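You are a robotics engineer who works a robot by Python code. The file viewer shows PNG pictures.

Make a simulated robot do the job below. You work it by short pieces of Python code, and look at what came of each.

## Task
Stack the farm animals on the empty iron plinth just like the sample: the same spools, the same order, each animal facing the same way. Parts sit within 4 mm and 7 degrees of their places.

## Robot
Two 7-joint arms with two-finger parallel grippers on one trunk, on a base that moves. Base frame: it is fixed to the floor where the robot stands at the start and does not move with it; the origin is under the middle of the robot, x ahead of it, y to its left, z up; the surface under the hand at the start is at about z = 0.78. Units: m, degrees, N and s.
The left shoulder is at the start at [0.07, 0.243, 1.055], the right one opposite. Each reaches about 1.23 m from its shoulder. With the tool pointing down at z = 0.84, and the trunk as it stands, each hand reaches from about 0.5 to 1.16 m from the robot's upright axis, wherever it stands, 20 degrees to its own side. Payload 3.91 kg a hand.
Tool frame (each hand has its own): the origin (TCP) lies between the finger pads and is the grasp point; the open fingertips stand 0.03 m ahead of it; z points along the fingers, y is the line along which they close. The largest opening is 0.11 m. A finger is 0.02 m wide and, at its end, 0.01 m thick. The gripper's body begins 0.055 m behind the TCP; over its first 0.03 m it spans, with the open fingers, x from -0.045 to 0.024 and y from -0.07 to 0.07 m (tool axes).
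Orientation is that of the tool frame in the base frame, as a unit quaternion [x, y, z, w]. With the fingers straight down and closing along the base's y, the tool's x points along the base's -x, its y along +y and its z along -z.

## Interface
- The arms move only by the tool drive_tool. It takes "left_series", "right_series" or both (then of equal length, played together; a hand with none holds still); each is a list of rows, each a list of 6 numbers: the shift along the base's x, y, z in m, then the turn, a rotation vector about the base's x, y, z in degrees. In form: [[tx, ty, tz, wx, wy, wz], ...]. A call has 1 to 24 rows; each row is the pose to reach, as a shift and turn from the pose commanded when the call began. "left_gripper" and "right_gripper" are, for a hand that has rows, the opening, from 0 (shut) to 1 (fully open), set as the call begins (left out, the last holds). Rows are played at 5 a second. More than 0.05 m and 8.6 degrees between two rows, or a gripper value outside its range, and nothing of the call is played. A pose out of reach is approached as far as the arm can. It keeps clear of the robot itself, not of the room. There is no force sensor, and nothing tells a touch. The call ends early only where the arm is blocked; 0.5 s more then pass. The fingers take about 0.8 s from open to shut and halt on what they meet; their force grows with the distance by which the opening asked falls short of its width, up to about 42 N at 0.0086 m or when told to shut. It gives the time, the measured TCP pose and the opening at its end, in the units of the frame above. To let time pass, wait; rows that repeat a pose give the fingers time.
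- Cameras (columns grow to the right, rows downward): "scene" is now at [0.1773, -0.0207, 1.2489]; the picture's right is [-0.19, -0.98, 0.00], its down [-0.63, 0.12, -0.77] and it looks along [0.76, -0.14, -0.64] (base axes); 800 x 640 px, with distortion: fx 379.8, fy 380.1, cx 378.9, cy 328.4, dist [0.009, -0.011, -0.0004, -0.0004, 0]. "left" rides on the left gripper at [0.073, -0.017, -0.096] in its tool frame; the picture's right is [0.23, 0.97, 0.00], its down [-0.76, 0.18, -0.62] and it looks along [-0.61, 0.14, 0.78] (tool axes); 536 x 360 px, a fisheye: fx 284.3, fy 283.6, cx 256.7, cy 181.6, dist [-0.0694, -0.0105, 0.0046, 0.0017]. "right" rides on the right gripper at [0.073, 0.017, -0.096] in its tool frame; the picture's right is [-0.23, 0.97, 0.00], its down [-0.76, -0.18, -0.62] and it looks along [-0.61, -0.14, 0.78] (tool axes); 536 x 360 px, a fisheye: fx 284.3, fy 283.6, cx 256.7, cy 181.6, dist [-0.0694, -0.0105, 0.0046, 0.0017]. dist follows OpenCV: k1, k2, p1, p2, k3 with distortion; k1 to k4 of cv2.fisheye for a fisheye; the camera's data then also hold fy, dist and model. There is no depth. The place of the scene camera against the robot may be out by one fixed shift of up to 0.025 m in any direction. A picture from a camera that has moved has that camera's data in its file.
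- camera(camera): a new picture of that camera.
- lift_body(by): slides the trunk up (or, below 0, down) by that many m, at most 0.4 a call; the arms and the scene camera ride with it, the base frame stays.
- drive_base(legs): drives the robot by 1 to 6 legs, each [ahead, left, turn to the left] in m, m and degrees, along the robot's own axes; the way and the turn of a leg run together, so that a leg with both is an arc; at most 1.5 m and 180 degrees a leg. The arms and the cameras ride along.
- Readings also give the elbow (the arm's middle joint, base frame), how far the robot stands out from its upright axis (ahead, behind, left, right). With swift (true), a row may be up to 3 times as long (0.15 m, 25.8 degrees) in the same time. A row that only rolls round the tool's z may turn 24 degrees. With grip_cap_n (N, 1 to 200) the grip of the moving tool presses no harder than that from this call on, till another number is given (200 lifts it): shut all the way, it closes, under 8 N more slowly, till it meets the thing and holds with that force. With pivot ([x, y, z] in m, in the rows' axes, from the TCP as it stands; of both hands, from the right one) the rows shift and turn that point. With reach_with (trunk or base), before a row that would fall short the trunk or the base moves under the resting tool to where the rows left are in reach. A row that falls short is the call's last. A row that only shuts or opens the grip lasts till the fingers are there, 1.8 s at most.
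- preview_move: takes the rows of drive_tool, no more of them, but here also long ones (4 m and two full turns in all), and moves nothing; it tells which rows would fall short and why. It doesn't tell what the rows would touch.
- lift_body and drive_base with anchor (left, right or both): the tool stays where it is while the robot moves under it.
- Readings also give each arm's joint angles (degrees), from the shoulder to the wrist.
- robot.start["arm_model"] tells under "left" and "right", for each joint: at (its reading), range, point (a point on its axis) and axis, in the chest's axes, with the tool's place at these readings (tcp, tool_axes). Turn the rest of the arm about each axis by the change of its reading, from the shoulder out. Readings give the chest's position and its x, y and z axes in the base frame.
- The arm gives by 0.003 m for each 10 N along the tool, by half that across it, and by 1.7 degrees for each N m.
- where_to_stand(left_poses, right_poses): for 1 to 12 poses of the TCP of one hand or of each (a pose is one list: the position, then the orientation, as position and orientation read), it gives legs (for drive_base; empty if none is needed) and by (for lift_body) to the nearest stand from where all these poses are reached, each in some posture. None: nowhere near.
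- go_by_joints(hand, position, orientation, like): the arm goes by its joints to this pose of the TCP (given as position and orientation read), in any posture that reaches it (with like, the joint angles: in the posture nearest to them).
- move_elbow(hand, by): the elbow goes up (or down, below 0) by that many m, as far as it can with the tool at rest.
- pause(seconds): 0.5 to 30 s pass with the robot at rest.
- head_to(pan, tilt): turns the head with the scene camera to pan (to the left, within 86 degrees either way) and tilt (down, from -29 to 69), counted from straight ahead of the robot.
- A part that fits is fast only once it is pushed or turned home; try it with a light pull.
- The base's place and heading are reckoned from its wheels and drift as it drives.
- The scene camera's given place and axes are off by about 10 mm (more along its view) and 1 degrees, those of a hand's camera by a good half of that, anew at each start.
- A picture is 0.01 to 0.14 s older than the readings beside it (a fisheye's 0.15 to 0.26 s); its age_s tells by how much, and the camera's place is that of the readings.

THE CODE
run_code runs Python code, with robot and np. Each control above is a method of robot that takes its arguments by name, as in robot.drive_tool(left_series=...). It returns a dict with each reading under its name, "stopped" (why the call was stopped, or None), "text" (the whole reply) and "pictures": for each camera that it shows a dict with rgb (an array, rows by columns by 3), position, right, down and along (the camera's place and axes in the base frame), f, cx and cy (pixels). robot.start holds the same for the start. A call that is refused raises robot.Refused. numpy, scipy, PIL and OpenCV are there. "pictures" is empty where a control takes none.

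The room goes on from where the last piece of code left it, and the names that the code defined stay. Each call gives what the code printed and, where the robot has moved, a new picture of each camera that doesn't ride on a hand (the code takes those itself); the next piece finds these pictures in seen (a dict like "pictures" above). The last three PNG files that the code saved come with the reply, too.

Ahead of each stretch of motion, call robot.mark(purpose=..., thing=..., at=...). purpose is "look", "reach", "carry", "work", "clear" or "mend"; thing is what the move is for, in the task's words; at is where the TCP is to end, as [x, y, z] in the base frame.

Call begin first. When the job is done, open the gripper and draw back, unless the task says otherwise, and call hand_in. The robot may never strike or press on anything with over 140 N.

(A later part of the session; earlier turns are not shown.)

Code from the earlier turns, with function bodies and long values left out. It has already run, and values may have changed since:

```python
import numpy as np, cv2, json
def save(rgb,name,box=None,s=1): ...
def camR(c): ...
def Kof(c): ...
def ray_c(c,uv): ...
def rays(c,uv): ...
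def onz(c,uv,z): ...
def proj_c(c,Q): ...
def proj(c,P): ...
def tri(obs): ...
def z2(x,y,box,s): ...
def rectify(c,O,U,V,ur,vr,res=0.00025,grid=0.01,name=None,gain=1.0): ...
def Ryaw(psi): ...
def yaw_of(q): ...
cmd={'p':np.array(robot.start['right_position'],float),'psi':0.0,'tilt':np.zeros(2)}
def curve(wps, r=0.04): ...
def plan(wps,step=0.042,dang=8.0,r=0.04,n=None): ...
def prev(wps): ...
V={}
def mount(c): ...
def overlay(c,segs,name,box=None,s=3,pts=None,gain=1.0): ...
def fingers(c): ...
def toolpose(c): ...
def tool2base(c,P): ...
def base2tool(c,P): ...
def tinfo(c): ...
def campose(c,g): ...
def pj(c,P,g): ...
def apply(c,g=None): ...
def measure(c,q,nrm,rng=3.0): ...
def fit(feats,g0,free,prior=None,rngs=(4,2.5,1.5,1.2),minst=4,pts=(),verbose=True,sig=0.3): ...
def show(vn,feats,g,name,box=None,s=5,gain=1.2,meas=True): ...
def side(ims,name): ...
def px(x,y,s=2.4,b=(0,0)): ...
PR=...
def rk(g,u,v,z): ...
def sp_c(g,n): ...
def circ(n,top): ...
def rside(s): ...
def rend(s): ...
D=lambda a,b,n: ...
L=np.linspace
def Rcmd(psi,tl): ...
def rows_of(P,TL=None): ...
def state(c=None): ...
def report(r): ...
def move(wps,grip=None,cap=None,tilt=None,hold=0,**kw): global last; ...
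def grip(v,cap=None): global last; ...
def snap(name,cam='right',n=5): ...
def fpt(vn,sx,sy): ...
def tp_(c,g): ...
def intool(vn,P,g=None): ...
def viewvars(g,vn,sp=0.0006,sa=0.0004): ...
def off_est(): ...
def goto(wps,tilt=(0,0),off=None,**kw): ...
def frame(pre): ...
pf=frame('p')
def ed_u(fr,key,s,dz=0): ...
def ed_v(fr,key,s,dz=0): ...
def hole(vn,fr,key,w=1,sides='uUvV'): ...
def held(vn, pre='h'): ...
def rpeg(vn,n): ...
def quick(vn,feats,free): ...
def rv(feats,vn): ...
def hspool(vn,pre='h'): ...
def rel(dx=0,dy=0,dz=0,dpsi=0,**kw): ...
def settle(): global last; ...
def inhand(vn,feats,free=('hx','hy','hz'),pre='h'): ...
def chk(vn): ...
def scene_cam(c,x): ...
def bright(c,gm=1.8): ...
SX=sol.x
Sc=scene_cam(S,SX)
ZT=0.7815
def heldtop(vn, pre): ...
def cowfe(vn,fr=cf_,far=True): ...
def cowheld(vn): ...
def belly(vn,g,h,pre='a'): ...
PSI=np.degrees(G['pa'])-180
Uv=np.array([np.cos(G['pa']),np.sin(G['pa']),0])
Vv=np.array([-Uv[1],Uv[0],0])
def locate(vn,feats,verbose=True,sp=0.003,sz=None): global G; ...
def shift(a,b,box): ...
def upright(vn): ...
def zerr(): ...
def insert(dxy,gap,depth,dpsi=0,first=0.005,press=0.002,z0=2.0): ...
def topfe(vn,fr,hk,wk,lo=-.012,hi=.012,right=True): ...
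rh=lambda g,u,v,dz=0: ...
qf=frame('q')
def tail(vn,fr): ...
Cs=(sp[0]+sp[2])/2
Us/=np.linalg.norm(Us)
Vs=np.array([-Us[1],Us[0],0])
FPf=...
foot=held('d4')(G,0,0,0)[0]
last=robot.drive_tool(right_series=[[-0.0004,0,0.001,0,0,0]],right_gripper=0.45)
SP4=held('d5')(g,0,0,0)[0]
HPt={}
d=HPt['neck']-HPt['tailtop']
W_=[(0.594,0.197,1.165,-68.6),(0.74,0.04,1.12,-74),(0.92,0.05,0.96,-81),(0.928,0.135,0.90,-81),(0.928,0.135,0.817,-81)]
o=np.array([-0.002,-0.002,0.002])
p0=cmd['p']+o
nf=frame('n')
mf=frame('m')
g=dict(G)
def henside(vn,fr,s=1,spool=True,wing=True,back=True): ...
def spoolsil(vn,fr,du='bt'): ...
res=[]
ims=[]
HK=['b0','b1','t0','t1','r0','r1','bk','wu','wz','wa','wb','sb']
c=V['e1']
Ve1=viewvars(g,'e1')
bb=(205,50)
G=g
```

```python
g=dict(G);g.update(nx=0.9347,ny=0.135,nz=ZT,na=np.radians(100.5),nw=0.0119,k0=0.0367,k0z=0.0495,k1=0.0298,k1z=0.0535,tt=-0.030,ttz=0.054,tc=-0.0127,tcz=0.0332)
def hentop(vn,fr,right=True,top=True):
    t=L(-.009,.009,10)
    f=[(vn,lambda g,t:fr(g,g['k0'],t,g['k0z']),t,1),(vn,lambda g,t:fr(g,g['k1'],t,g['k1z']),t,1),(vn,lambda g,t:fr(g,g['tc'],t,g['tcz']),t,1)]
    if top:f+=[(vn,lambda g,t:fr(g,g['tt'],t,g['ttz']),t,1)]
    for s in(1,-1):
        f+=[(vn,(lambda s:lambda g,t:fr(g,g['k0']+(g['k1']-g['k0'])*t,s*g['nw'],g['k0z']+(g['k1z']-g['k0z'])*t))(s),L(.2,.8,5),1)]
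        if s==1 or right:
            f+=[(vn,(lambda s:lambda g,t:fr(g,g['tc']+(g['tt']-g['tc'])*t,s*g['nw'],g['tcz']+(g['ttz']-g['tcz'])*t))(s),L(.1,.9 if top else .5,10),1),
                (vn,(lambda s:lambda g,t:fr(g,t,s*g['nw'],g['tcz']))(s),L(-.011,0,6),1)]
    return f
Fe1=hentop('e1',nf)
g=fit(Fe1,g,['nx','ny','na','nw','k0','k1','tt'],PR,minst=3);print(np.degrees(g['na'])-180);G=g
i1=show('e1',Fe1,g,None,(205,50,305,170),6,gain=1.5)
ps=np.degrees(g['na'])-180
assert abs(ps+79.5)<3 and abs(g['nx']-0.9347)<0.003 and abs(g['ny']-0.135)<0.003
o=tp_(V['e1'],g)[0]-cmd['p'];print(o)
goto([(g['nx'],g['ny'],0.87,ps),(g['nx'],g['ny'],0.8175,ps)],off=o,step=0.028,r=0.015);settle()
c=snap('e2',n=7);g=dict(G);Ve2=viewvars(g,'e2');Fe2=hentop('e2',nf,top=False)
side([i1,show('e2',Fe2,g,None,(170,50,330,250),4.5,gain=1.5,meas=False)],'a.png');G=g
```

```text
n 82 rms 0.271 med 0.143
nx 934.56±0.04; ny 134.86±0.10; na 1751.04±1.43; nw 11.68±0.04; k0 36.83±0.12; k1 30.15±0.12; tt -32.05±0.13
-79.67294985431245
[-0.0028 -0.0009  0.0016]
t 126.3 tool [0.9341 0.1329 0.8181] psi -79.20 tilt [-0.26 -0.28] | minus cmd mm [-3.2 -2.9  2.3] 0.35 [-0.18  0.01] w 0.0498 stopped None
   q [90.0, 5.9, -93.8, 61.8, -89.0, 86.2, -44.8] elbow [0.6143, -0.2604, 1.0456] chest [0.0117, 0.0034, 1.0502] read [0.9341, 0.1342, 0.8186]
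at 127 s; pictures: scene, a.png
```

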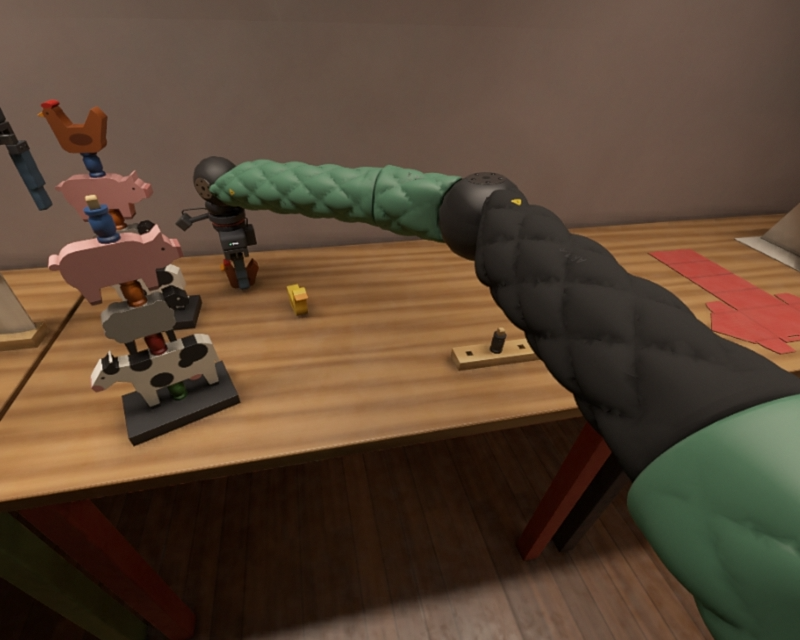

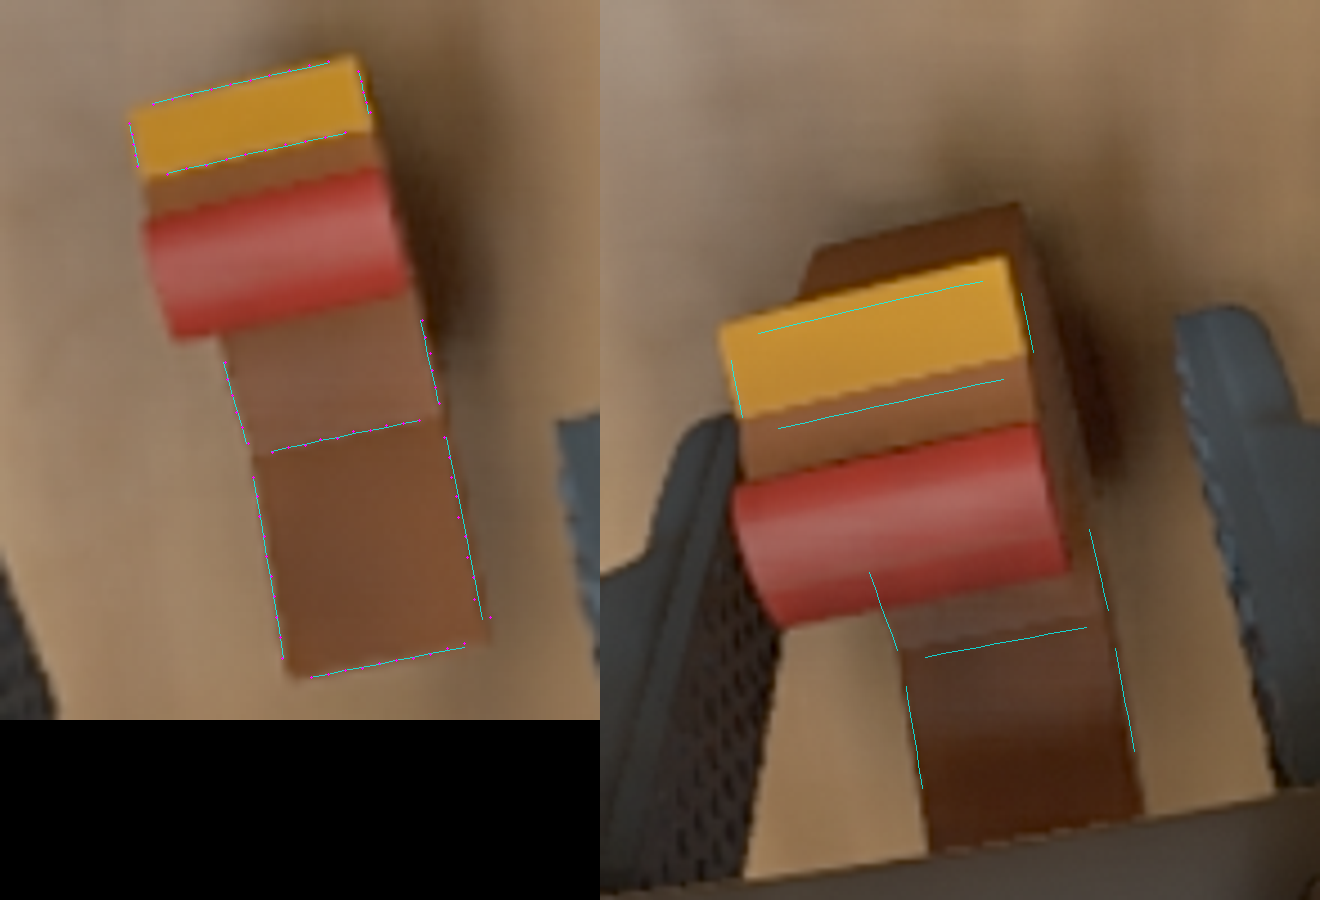

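```python
def hentop2(vn,fr,right=True):
    F=hentop(vn,fr,right=right,top=False)
    out=[]
    for f in F:
        if len(f[2])==6 and f[2][0]<-0.01: continue
        out.append(f)
    return out
g=dict(G);Fe2=hentop2('e2',nf)
PR.update(k1=(0.0301,.0005),k1z=(0.0536,.0005),k0=(.0375,.001),k0z=(.0493,.0007),nw=(0.01192,0.0001),tt=(-.031,.002),ttz=(.055,.002),tc=(-.0127,.0003),tcz=(.0332,.0003))
NF=['nx','ny','nz','na','nw','k0','k0z','k1','k1z','tt','ttz','tc','tcz']
g['e2_y']-=0.001;g['nz']=0.780
g=fit(Fe1+Fe2,g,NF+Ve1+Ve2,PR,rngs=(6,4,2.5,1.5,1.2),minst=3);q=intool('e2',nf(g,0,0),g)[0];print(np.degrees(g['na'])-180,q*1000)
side([show('e1',Fe1,g,None,(205,50,305,170),6,gain=1.5),show('e2',Fe2,g,None,(170,50,330,250),4.5,gain=1.5)],'a.png');G=g
```

```text
n 142 rms 0.337 med 0.153
nx 934.33±0.43; ny 134.46±0.67; nz 779.28±0.96; na 1761.56±1.37; nw 11.94±0.07; k0 37.13±0.35; k0z 49.20±0.38; k1 30.24±0.31; k1z 52.90±0.33; tt -30.70±0.58; ttz 56.90±0.79; tc -12.73±0.26; tcz 33.43±0.26; e1_x 0.18±0.43; e1_y -0.29±0.43; e1_z -0.68±0.50; e1_a 0.06±0.40; e1_b -0.06±0.40; e1_c 0.20±0.39; e2_x 0.65±0.43; e2_y 0.34±0.43; e2_z -0.41±0.50; e2_a -0.02±0.40; e2_b 0.06±0.40; e2_c -0.20±0.39
-79.06984589028227 [ 1.6693 -0.5066 38.4355]
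at 127 s; pictures: a.png
```

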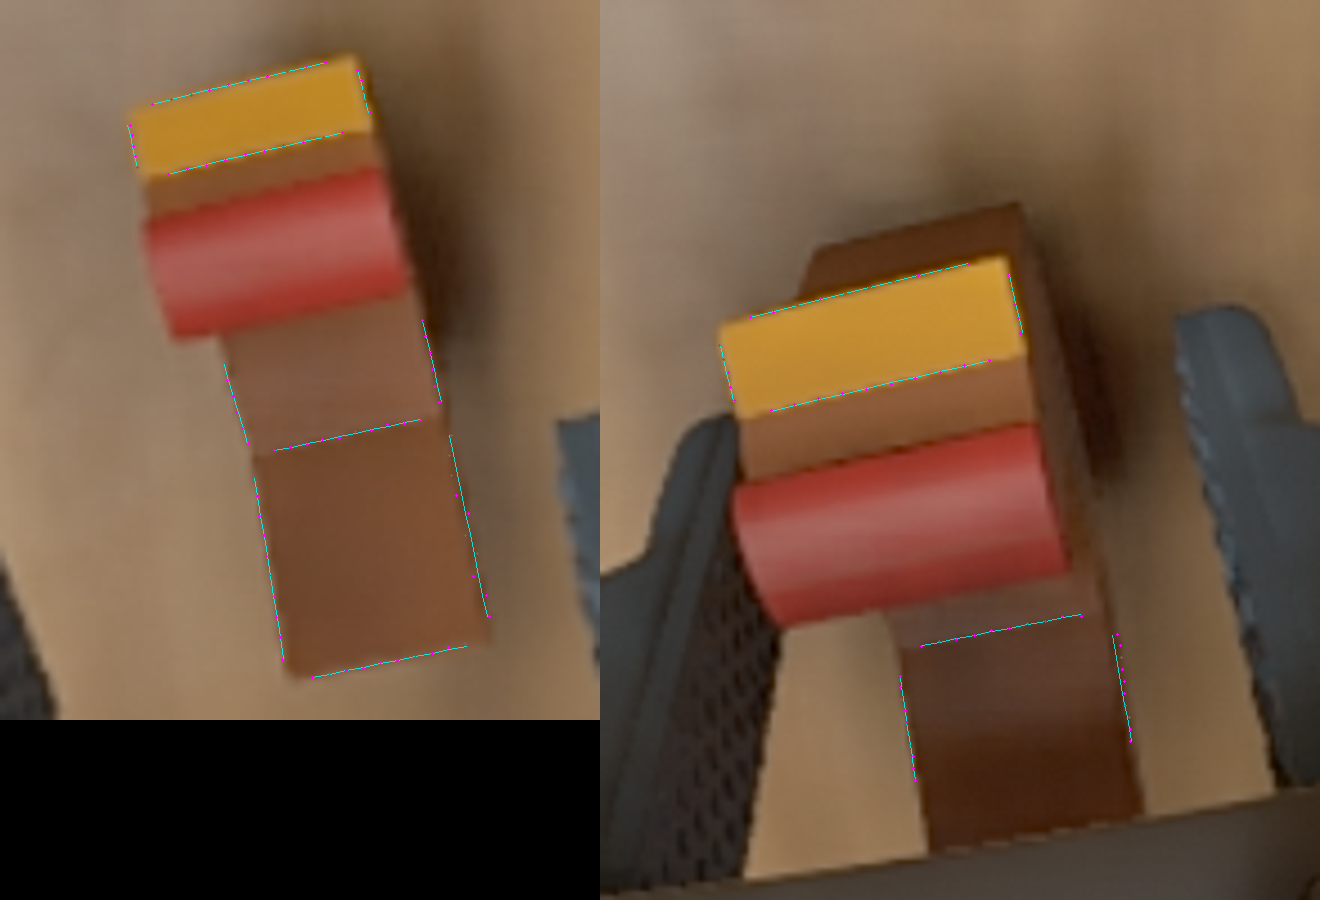

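```python
grip(0);settle();c=snap('e3',n=7)
g=dict(G);viewvars(g,'e3');g.update(ax=q[0],ay=-0.0003,az=q[2],aa=0.,ab=0.)
def henheld(vn): return hentop2(vn,heldtop(vn,'a'),right=False)
g['ab']=upright('e2')
g=fit(henheld('e3'),g,['ax','ay','az','aa'],PR,minst=3);print(g['ab'])
show('e3',henheld('e3'),g,'b.png',(170,50,330,250),4.5,gain=1.5)
assert 0.021<last['right_grip_width']<0.026 and abs(g['ax']-q[0])<0.0015
G=g
robot.mark(purpose='carry',thing='hen',at=[0.5935,0.1945,1.128])
tgt=SP4[:2]-G['ax']*Uv[:2]+G['ay']*Vv[:2];print(tgt)
o=np.array([-0.0025,-0.0022,0.002]);p0=cmd['p']+o
W_=[(p0[0],p0[1],0.875,-79.3),(0.92,0.05,0.965,-79),(0.73,0.04,1.16,-73),(tgt[0],tgt[1],1.175,PSI),(tgt[0],tgt[1],1.1505,PSI)]
r=prev([np.array(w)-np.r_[o,0] for w in W_]);assert 'every row is in reach' in r['text']
goto(W_,r=0.025,step=0.045,off=o);settle()
c=snap('e4',n=7);save(c['rgb'],'a.png',s=2.4)
```

```text
t 127.7 tool [0.9346 0.1327 0.8186] psi -79.16 tilt [-0.03 -0.18] | minus cmd mm [-2.7 -3.1  2.8] 0.39 [0.05 0.1 ] w 0.0235 stopped None
   q [89.9, 5.9, -93.6, 61.8, -88.9, 86.1, -44.9] elbow [0.6146, -0.2611, 1.0482] chest [0.0115, 0.0033, 1.0502] read [0.9342, 0.1341, 0.8188]
n 50 rms 0.208 med 0.163
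ax 1.56±0.10; ay -0.11±0.05; az 38.71±0.19; aa -12.95±1.14
0.005485386511272419
[0.5939 0.1945]
every row is in reach
t 132.2 tool [0.5931 0.1968 1.1499] psi -68.89 tilt [-0.19  0.1 ] | minus cmd mm [-3.3  0.   1.4] 0.04 [-0.13  0.22] w 0.0235 stopped None
   q [114.3, 10.3, -83.5, 98.8, -65.0, 96.5, -19.8] elbow [0.5597, -0.3021, 1.2752] chest [0.009, 0.0034, 1.0494] read [0.5933, 0.1955, 1.1498]
at 133 s; pictures: scene, b.png, a.png
```

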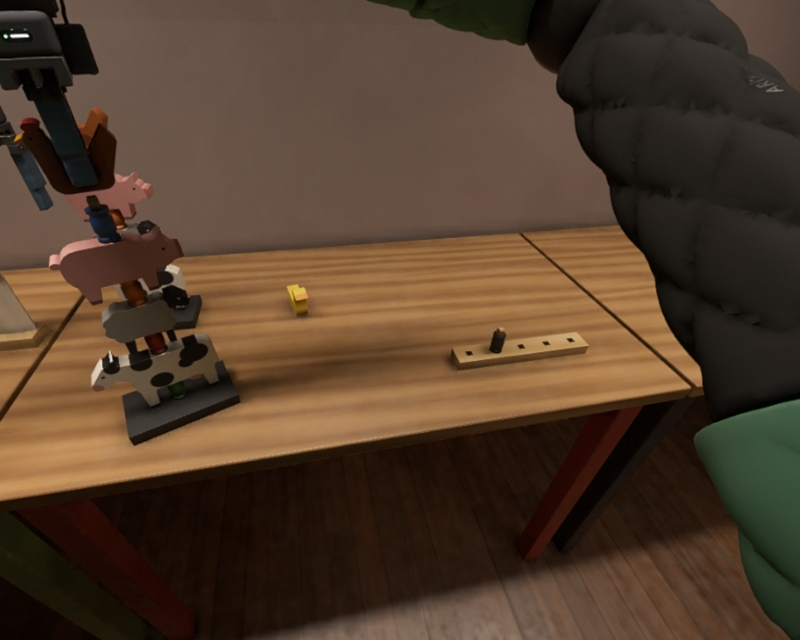

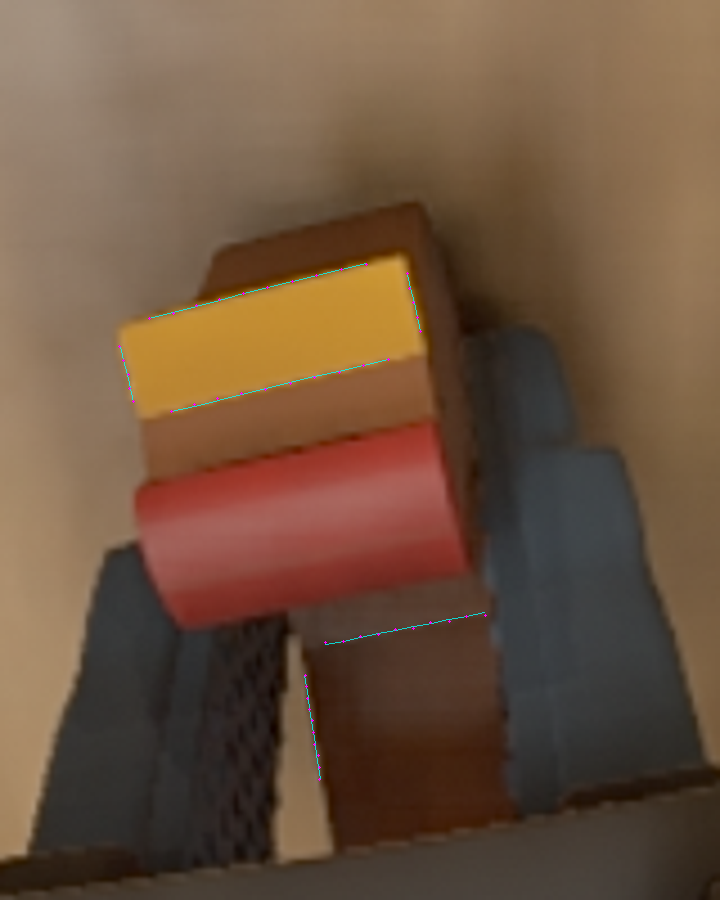

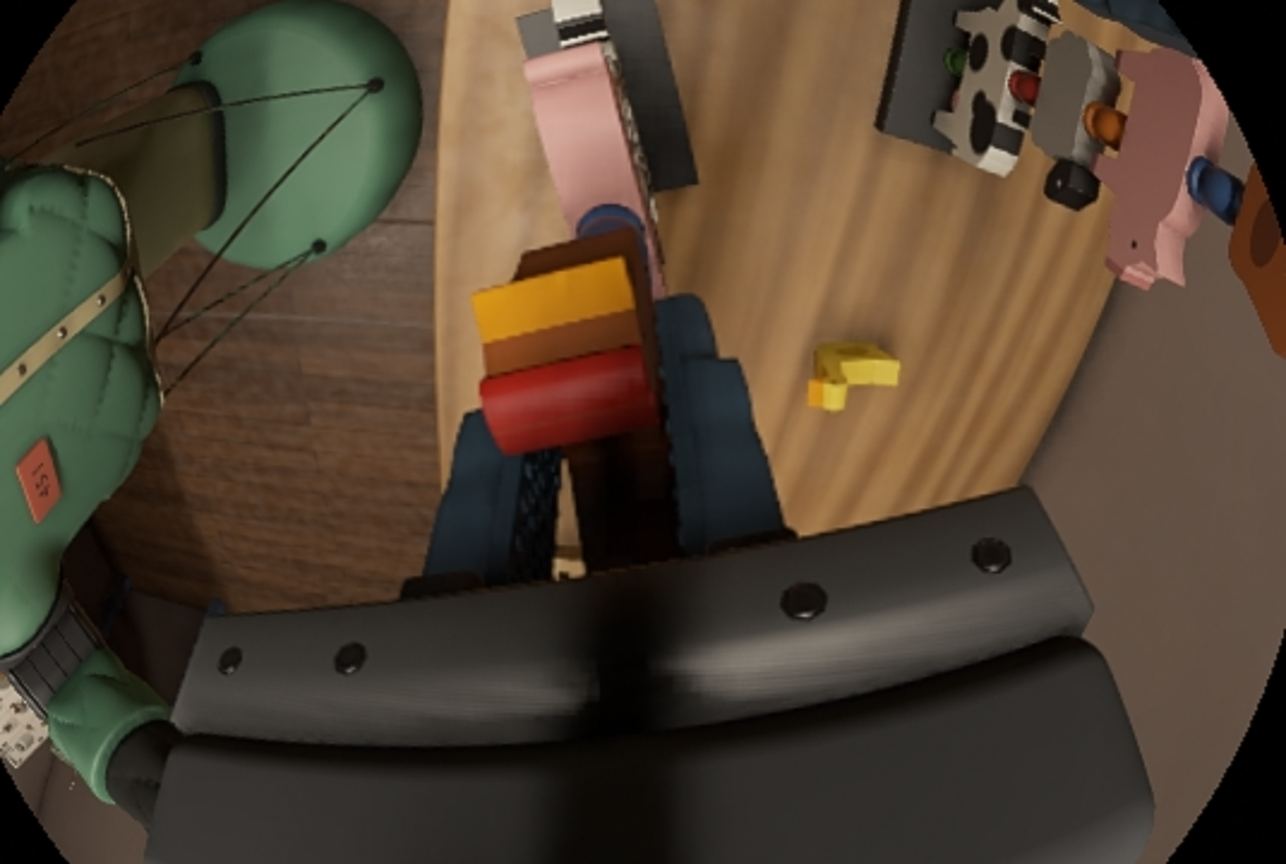

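```python
FPg=[('e4',ed_u(pf,'pw',-1),L(-.07,.07,30),.7),('e4',ed_u(pf,'pw',1),L(.04,.07,10),.7),('e4',ed_v(pf,'pl',1),L(.025,.043,6),.4),('e4',ed_v(pf,'pl',-1),L(-.043,-.02,8),.7)]
locate('e4',FPg,sz=0.001)
g=dict(G);g.update(ux=SP4[0],uy=SP4[1],uz=SP4[2],ua=G['pa']);uf=frame('u')
Fsp=[('e4',lambda g,t:uf(g,g['sr']*np.cos(t),g['sr']*np.sin(t),0.001),D(-70,70,18),1)]
g=fit(Fsp,g,['ux','uy'],PR);print(SP4)
FH4=[f for f in henheld('e4')];FH4=FH4[:2]+FH4[3:]
g=fit(FH4,g,['ax','ay','aa'],PR,minst=3)
show('e4',FPg+Fsp+FH4+tail('e4',qf),g,'a.png',(170,0,340,240),4.5,gain=1.6)
B_=belly('e4',g,0)
for T in (SP4,np.array([g['ux'],g['uy'],SP4[2]])):
    dd=T+[0,0,G['sh']]-B_;print('diff',dd*1000,dd@Uv*1000,dd@Vv*1000)
G=g
V['cSe4']=scene_cam(snap('Se4','scene',10),SX);V['cSe4']['name']='cSe4';bright(V['cSe4'],1.5)
h=dict(G);h.update(mx=B_[0],my=B_[1],mz=B_[2],ma=G['pa'],du=0.,dv=0.)
mf2=lambda g,u,v,dz=0: mf(g,np.asarray(u)+g['du'],v,np.asarray(dz)+g['dv'])
F=henside('cSe4',mf2,wing=False,back=False)
F=[F[0],F[2],F[3],('cSe4',lambda g,t:mf2(g,t,0.012,0),L(-.014,-.009,5),1)]
h=fit(F,h,['du','dv'],{},rngs=(4,2,1.5,1.2),minst=2.5)
h.update(ux=SP4[0],uy=SP4[1],uz=SP4[2]+0.037,bt=0.)
F2=spoolsil('cSe4',uf);h=fit(F2,h,['bt'],{},rngs=(4,2,1.5,1.2),minst=2.5)
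print('scene: spool minus hole along u, mm',((SP4-B_)@Uv+h['bt']-h['du'])*1000)
show('cSe4',F+F2,h,'b.png',(10,100,150,250),7,gain=1.8)
```

```text
e4 rms 0.19 tool [0.5935 0.1945 1.1498] tool-cmd [-2.8598 -2.2196  1.3044] (np.float64(-68.89214962816799), array([-0.1872,  0.1169]))
n 18 rms 0.094 med 0.088
ux 593.39±0.09; uy 195.89±0.08
[0.5932 0.1959 1.0525]
n 40 rms 0.252 med 0.153
ax 1.59±0.03; ay -0.07±0.03; aa -11.82±1.14
diff [  0.4064   0.1033 -21.5122] -0.05242286309566436 -0.4160087017721741
diff [  0.5669   0.0476 -21.5122] -0.16294259997795926 -0.5450756793287213
n 27 rms 0.276 med 0.076
du 0.42±0.07; dv 0.74±0.09
n 16 rms 0.19 med 0.145
bt 1.75±0.08
scene: spool minus hole along u, mm 1.2748019171535787
at 133 s; pictures: a.png, b.png
```

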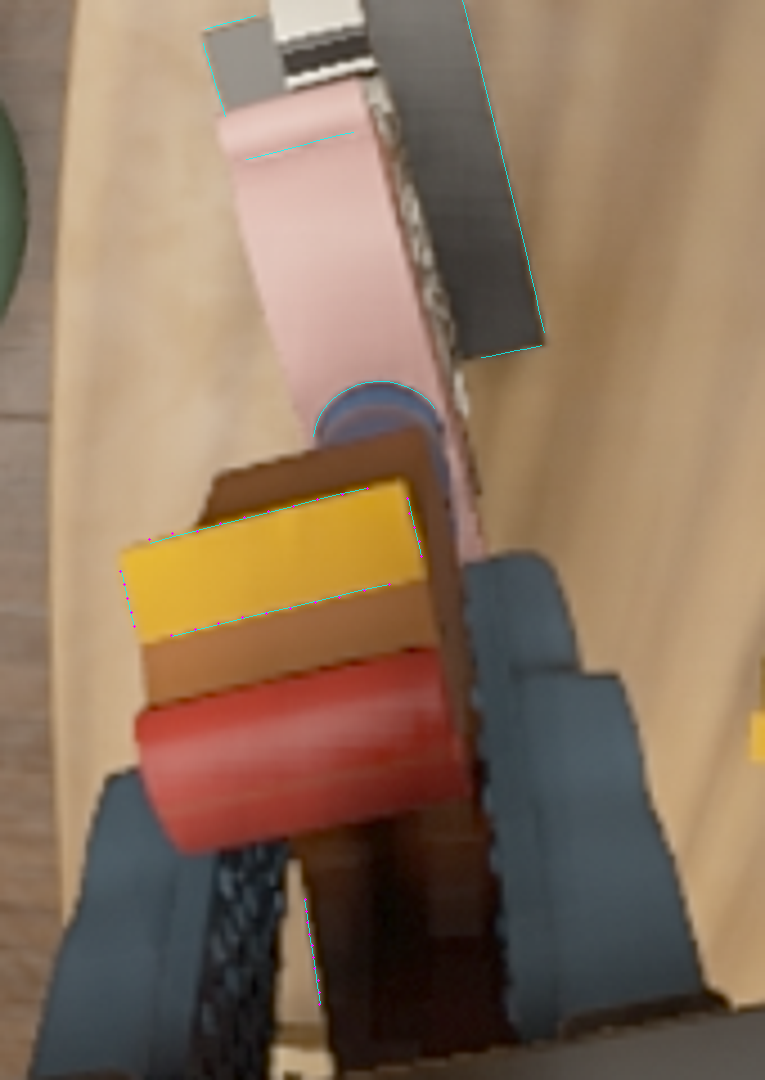

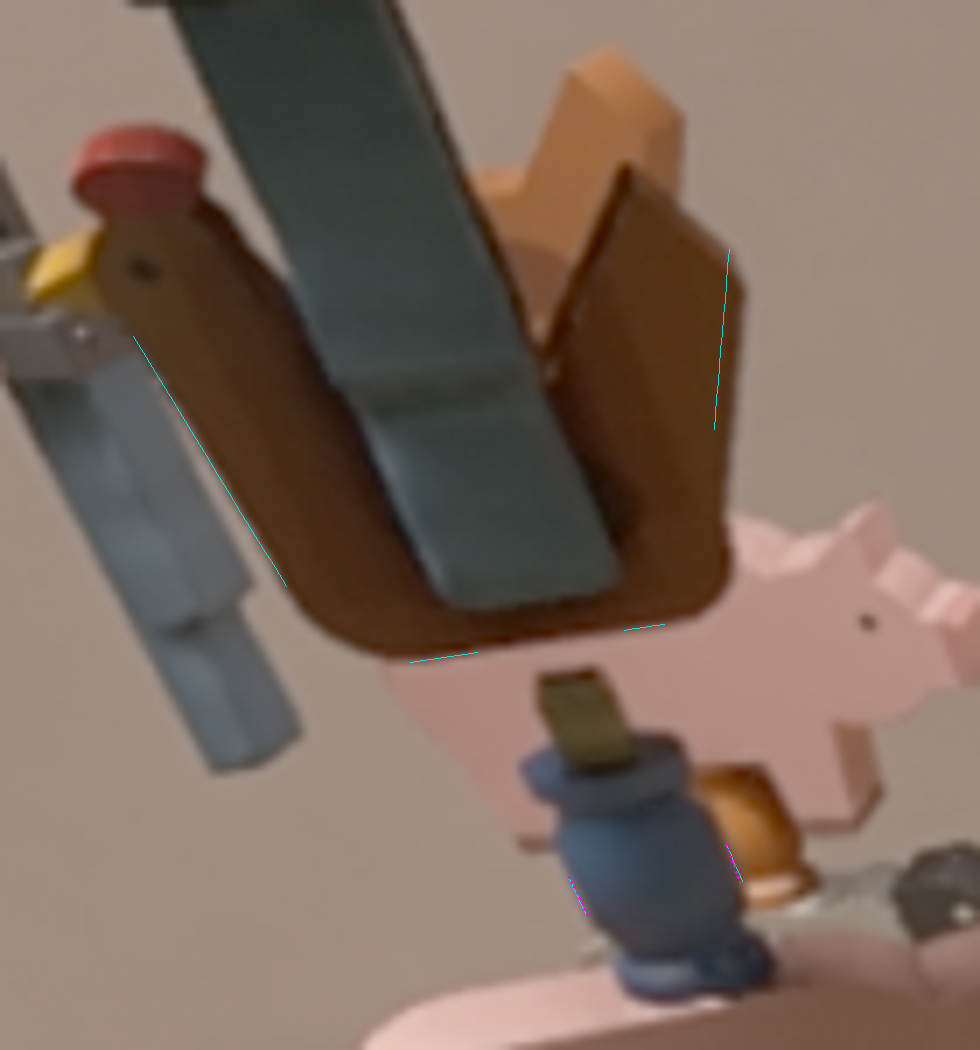

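```python
V['cSe4'].pop('sm',None)
F[1]=('cSe4',lambda g,t:mf2(g,g['r0']+(g['r1']-g['r0'])*t,0.012,0.010+0.036*t),L(0.3,.85,12),1)
for sel in ([0,2,3],[1,2,3],[0,1,2,3]):
    h1=fit([F[i] for i in sel],h,['du','dv'],{},rngs=(3,2,1.5,1.2),minst=2.5)
h=h1
h=fit(F2,h,['bt','sb'],{},rngs=(2,1.5,1.2),minst=2.5);b1_=h['bt']
h['pw2']=0.005
F3=[('cSe4',lambda g,t:uf(g,g['bt']+g['pw2'],0.005,t),L(.004,.009,6),1),('cSe4',lambda g,t:uf(g,g['bt']-g['pw2'],-0.005,t),L(.002,.008,6),1)]
h=fit(F3,h,['bt','pw2'],{},rngs=(2,1.5,1.2),minst=2.5)
print('barrel',((SP4-B_)@Uv+b1_-h['du'])*1000,'peg',((SP4-B_)@Uv+h['bt']-h['du'])*1000)
show('cSe4',F+F2+F3,h,'b.png',(10,100,150,250),7,gain=1.8)
```

```text
n 25 rms 0.178 med 0.077
du 0.50±0.07; dv 0.59±0.09
n 23 rms 0.075 med 0.059
du 0.20±0.09; dv 0.59±0.09
n 37 rms 0.203 med 0.135
du 0.37±0.06; dv 0.50±0.08
n 16 rms 0.107 med 0.035
bt 1.75±0.07; sb 10.60±0.07
n 11 rms 0.092 med 0.017
bt 1.58±0.09; pw2 4.79±0.09
barrel 1.328994860584432 peg 1.1629368263016835
at 133 s; pictures: b.png
```

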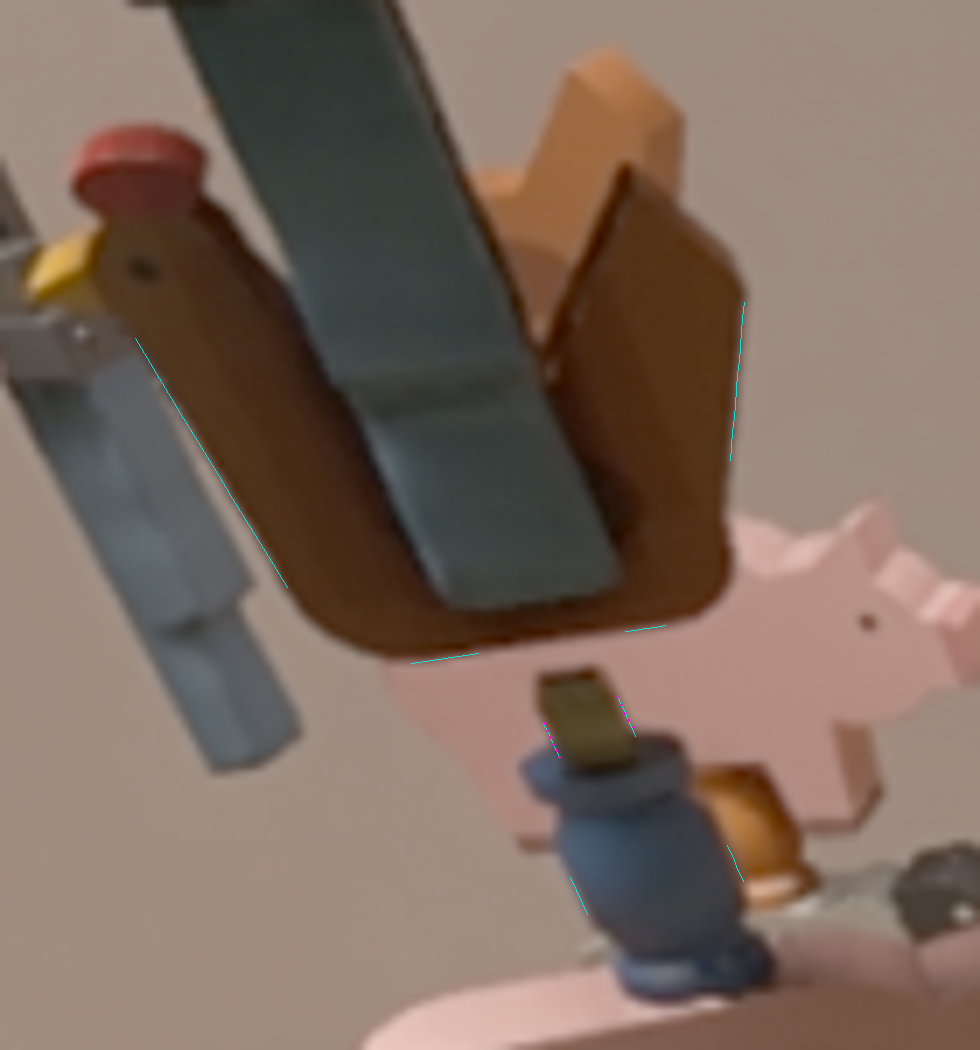

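```python
d=0.00085*Uv-0.00055*Vv
ok=insert(d[:2],0.0098,0.012,z0=1.8,press=0.002);settle()
c=snap('e5');locate('e5',FPg,sz=0.0015)
g=fit(rv([f for f in henheld('e5')],'e5')[:2]+henheld('e5')[3:],G,['ax','ay','az','aa'],PR,minst=3)
B_=belly('e5',G,0);dd=SP4+[0,0,G['sh']]-B_;print('diff',dd*1000,dd@Uv*1000,dd@Vv*1000)
So=scene_cam(snap('Se5','scene',8),SX)
rectify(So,B_+0.012*Vv,-Uv,[0,0,1],(-0.1,0.09),(-0.31,0.075),res=0.00035,gain=1.8,name='a.png')
```

```text
t 133.9 tool [0.5933 0.1964 1.1349] psi -68.78 tilt [-0.22  0.14] | minus cmd mm [-3.3 -1.3  1.2] 0.16 [-0.17  0.26] w 0.0235 stopped None
   q [113.6, 10.3, -84.0, 99.6, -65.7, 95.7, -19.4] elbow [0.5621, -0.3007, 1.268] chest [0.009, 0.0036, 1.0494] read [0.5938, 0.1965, 1.1368]
z error after the first part 2.1
t 134.8 tool [0.593  0.1958 1.1293] psi -68.87 tilt [-0.08  0.14] | minus cmd mm [-3.6 -1.9  4.6] 0.06 [-0.03  0.25] w 0.0235 stopped None
   q [113.1, 10.4, -84.3, 99.9, -66.3, 95.3, -19.3] elbow [0.5659, -0.3035, 1.2661] chest [0.0097, 0.0027, 1.0485] read [0.5944, 0.1975, 1.129]
z error at the end 4.4
e5 rms 0.18 tool [0.5942 0.195  1.1289] tool-cmd [-2.3962 -2.7232  4.2123] (np.float64(-68.88025123921467), array([-0.0752,  0.156 ]))
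n 40 rms 0.248 med 0.146
ax 1.58±0.12; ay -0.07±0.06; az 38.71±0.25; aa -11.62±1.14
diff [-0.2317 -0.4609 -0.6233] -0.34427629399242166 0.3841062425462364
at 135 s; pictures: scene, a.png
```

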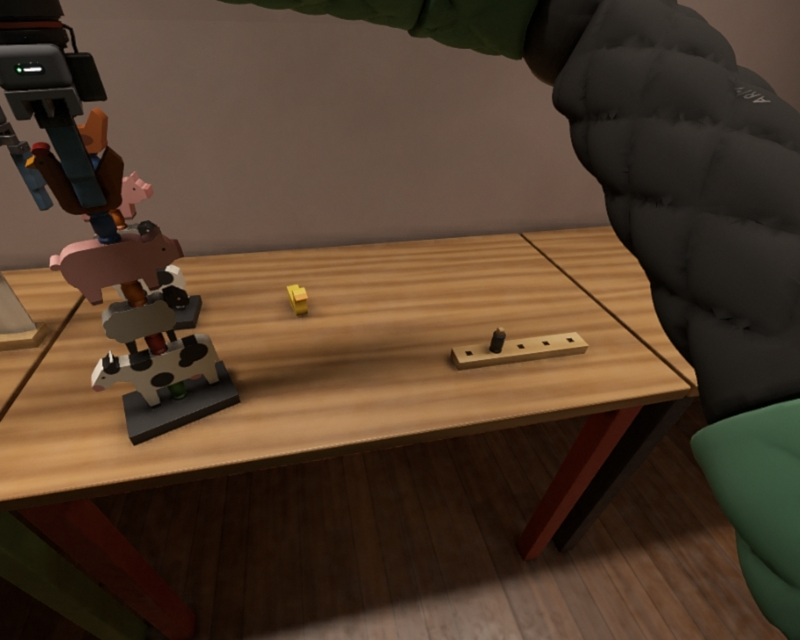

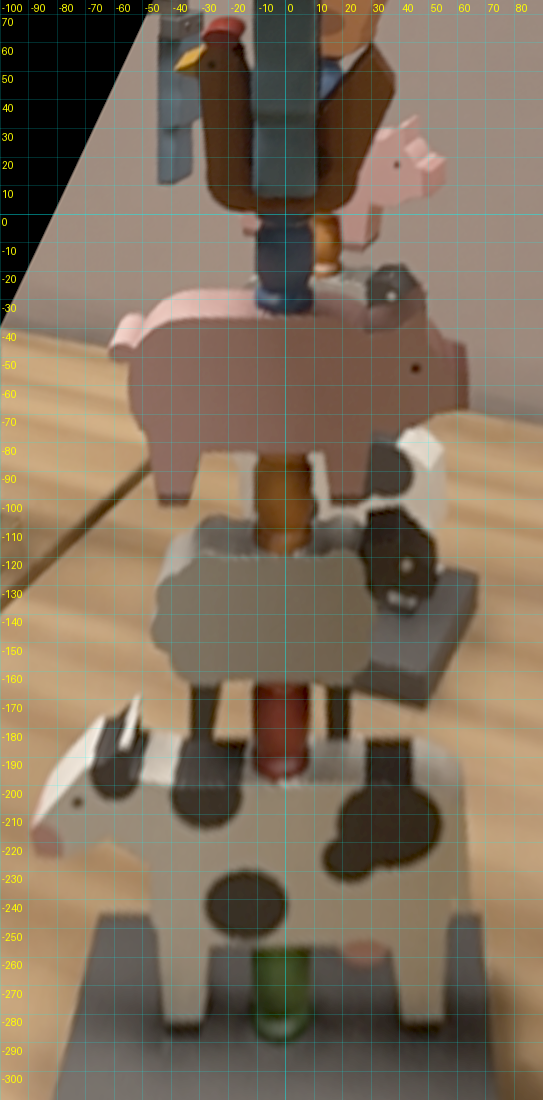

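```python
robot.mark(purpose='clear',thing='hen',at=[0.70,-0.22,1.10])
last=robot.drive_tool(right_series=[[0,0,0.002,0,0,0]],right_gripper=0.5);cmd['p']=cmd['p']+[0,0,0.002];report(last)
c=snap('e6')
o=np.array([-0.0025,-0.0022,0.002]);p0=cmd['p']+o
W_=[(p0[0],p0[1],1.21,-68.8),(0.63,0.05,1.205,-69),(0.70,-0.22,1.10,-69)]
r=prev([np.array(w)-np.r_[o,0] for w in W_]);assert 'every row is in reach' in r['text']
goto(W_,r=0.02,step=0.04,off=o,grip=1.0,tilt=None)
robot.pause(seconds=1.0)
Sf=scene_cam(snap('Sf','scene',10),SX)
save(Sf['rgb'],'b.png',(10,85,270,455),3.4)
P0=np.array([G['px'],G['py'],G['pz']])
i1=rectify(Sf,P0+0.012*Vv,-Uv,[0,0,1],(-0.1,0.09),(-0.02,0.37),res=0.00035,gain=1.4)
i2=rectify(Sc,np.r_[Cs[:2],G['pz']]+0.012*Vs,-Us,[0,0,1],(-0.1,0.09),(-0.02,0.37),res=0.00035,gain=1.4)
side([i1,i2],'a.png')
```

```text
t 136.2 tool [0.593  0.1968 1.1297] psi -68.79 tilt [-0.2   0.08] | minus cmd mm [-3.6 -1.   3. ] 0.15 [-0.15  0.2 ] w 0.0548 stopped None
   q [113.1, 10.4, -84.3, 100.0, -66.3, 95.3, -19.2] elbow [0.5633, -0.3021, 1.263] chest [0.0101, 0.003, 1.0483] read [0.5941, 0.1976, 1.1278]
every row is in reach
t 139.5 tool [ 0.7002 -0.2196  1.0997] psi -69.24 tilt [-0.08  0.03] | minus cmd mm [-2.3 -1.8  1.7] -0.09 [-0.02  0.14] w 0.11 stopped None
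   q [107.1, 49.4, -84.1, 108.9, -73.5, 103.8, -48.6] elbow [0.4329, -0.6301, 1.1656] chest [0.0088, 0.0015, 1.05] read [0.7014, -0.2196, 1.1001]
at 141 s; pictures: scene, b.png, a.png
```

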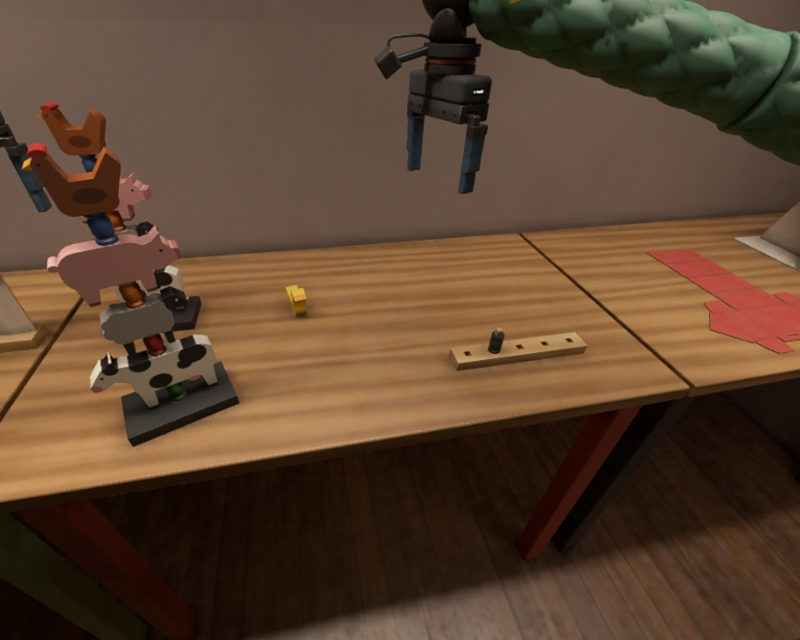

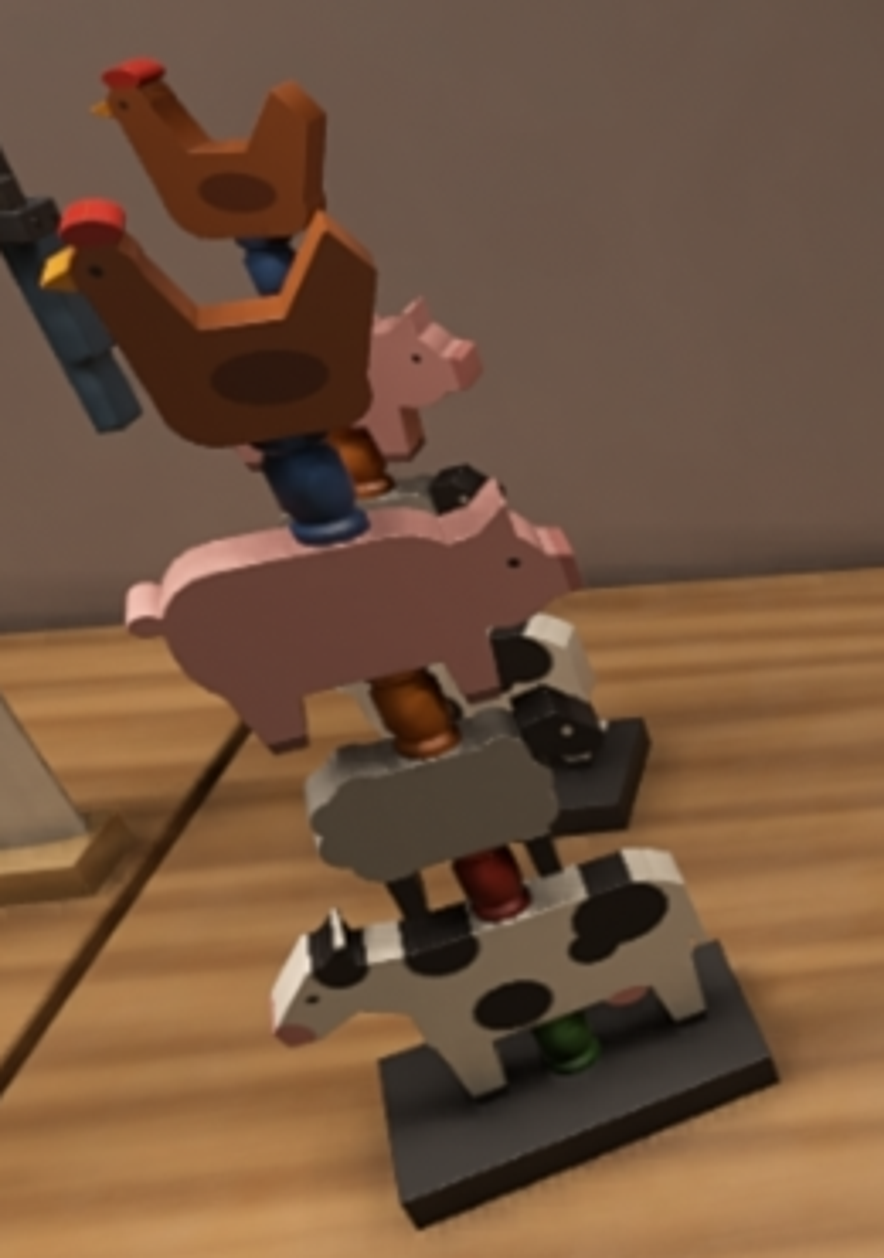

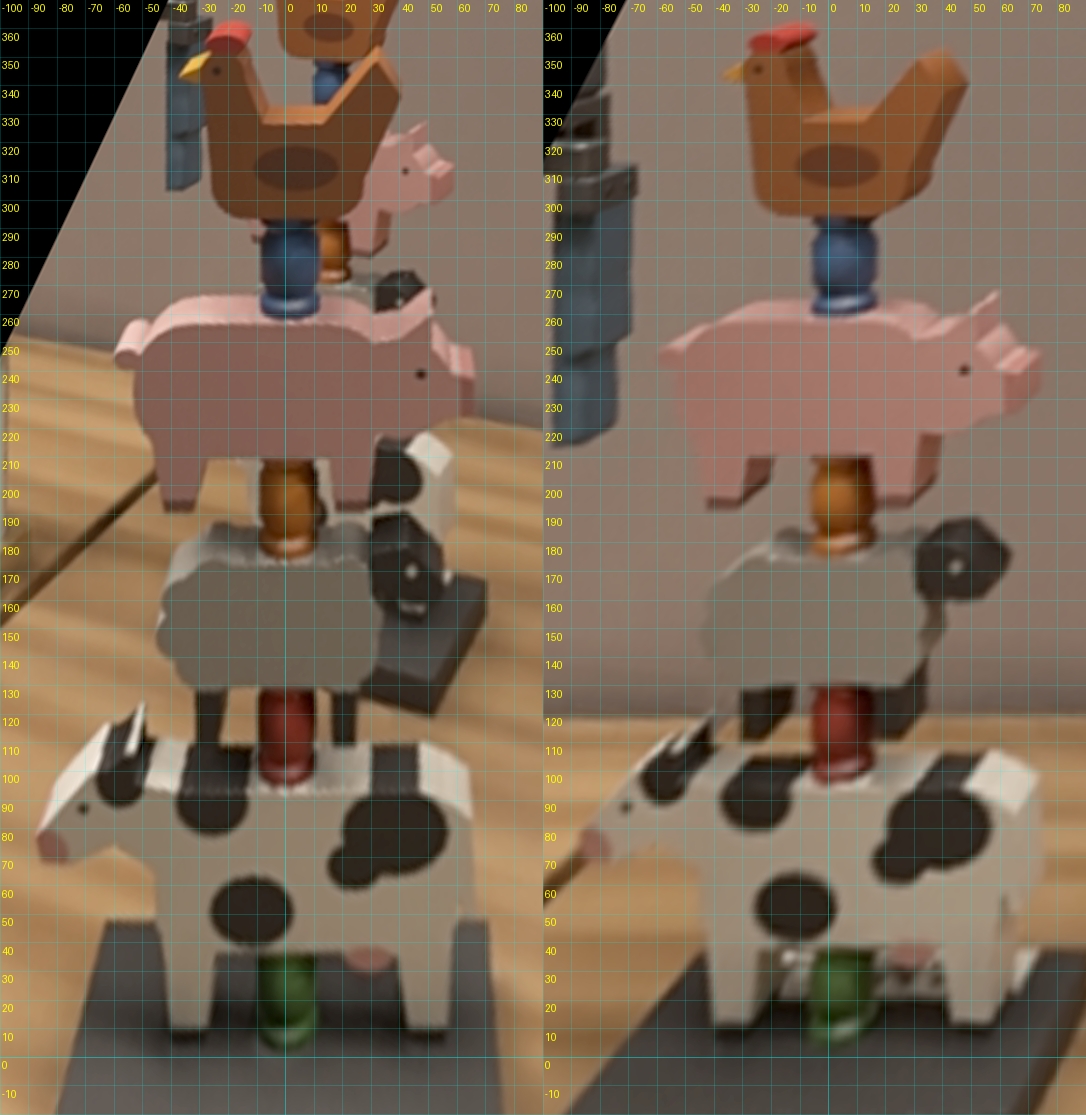

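Request:
hand_in()

```text
Handed in.
```

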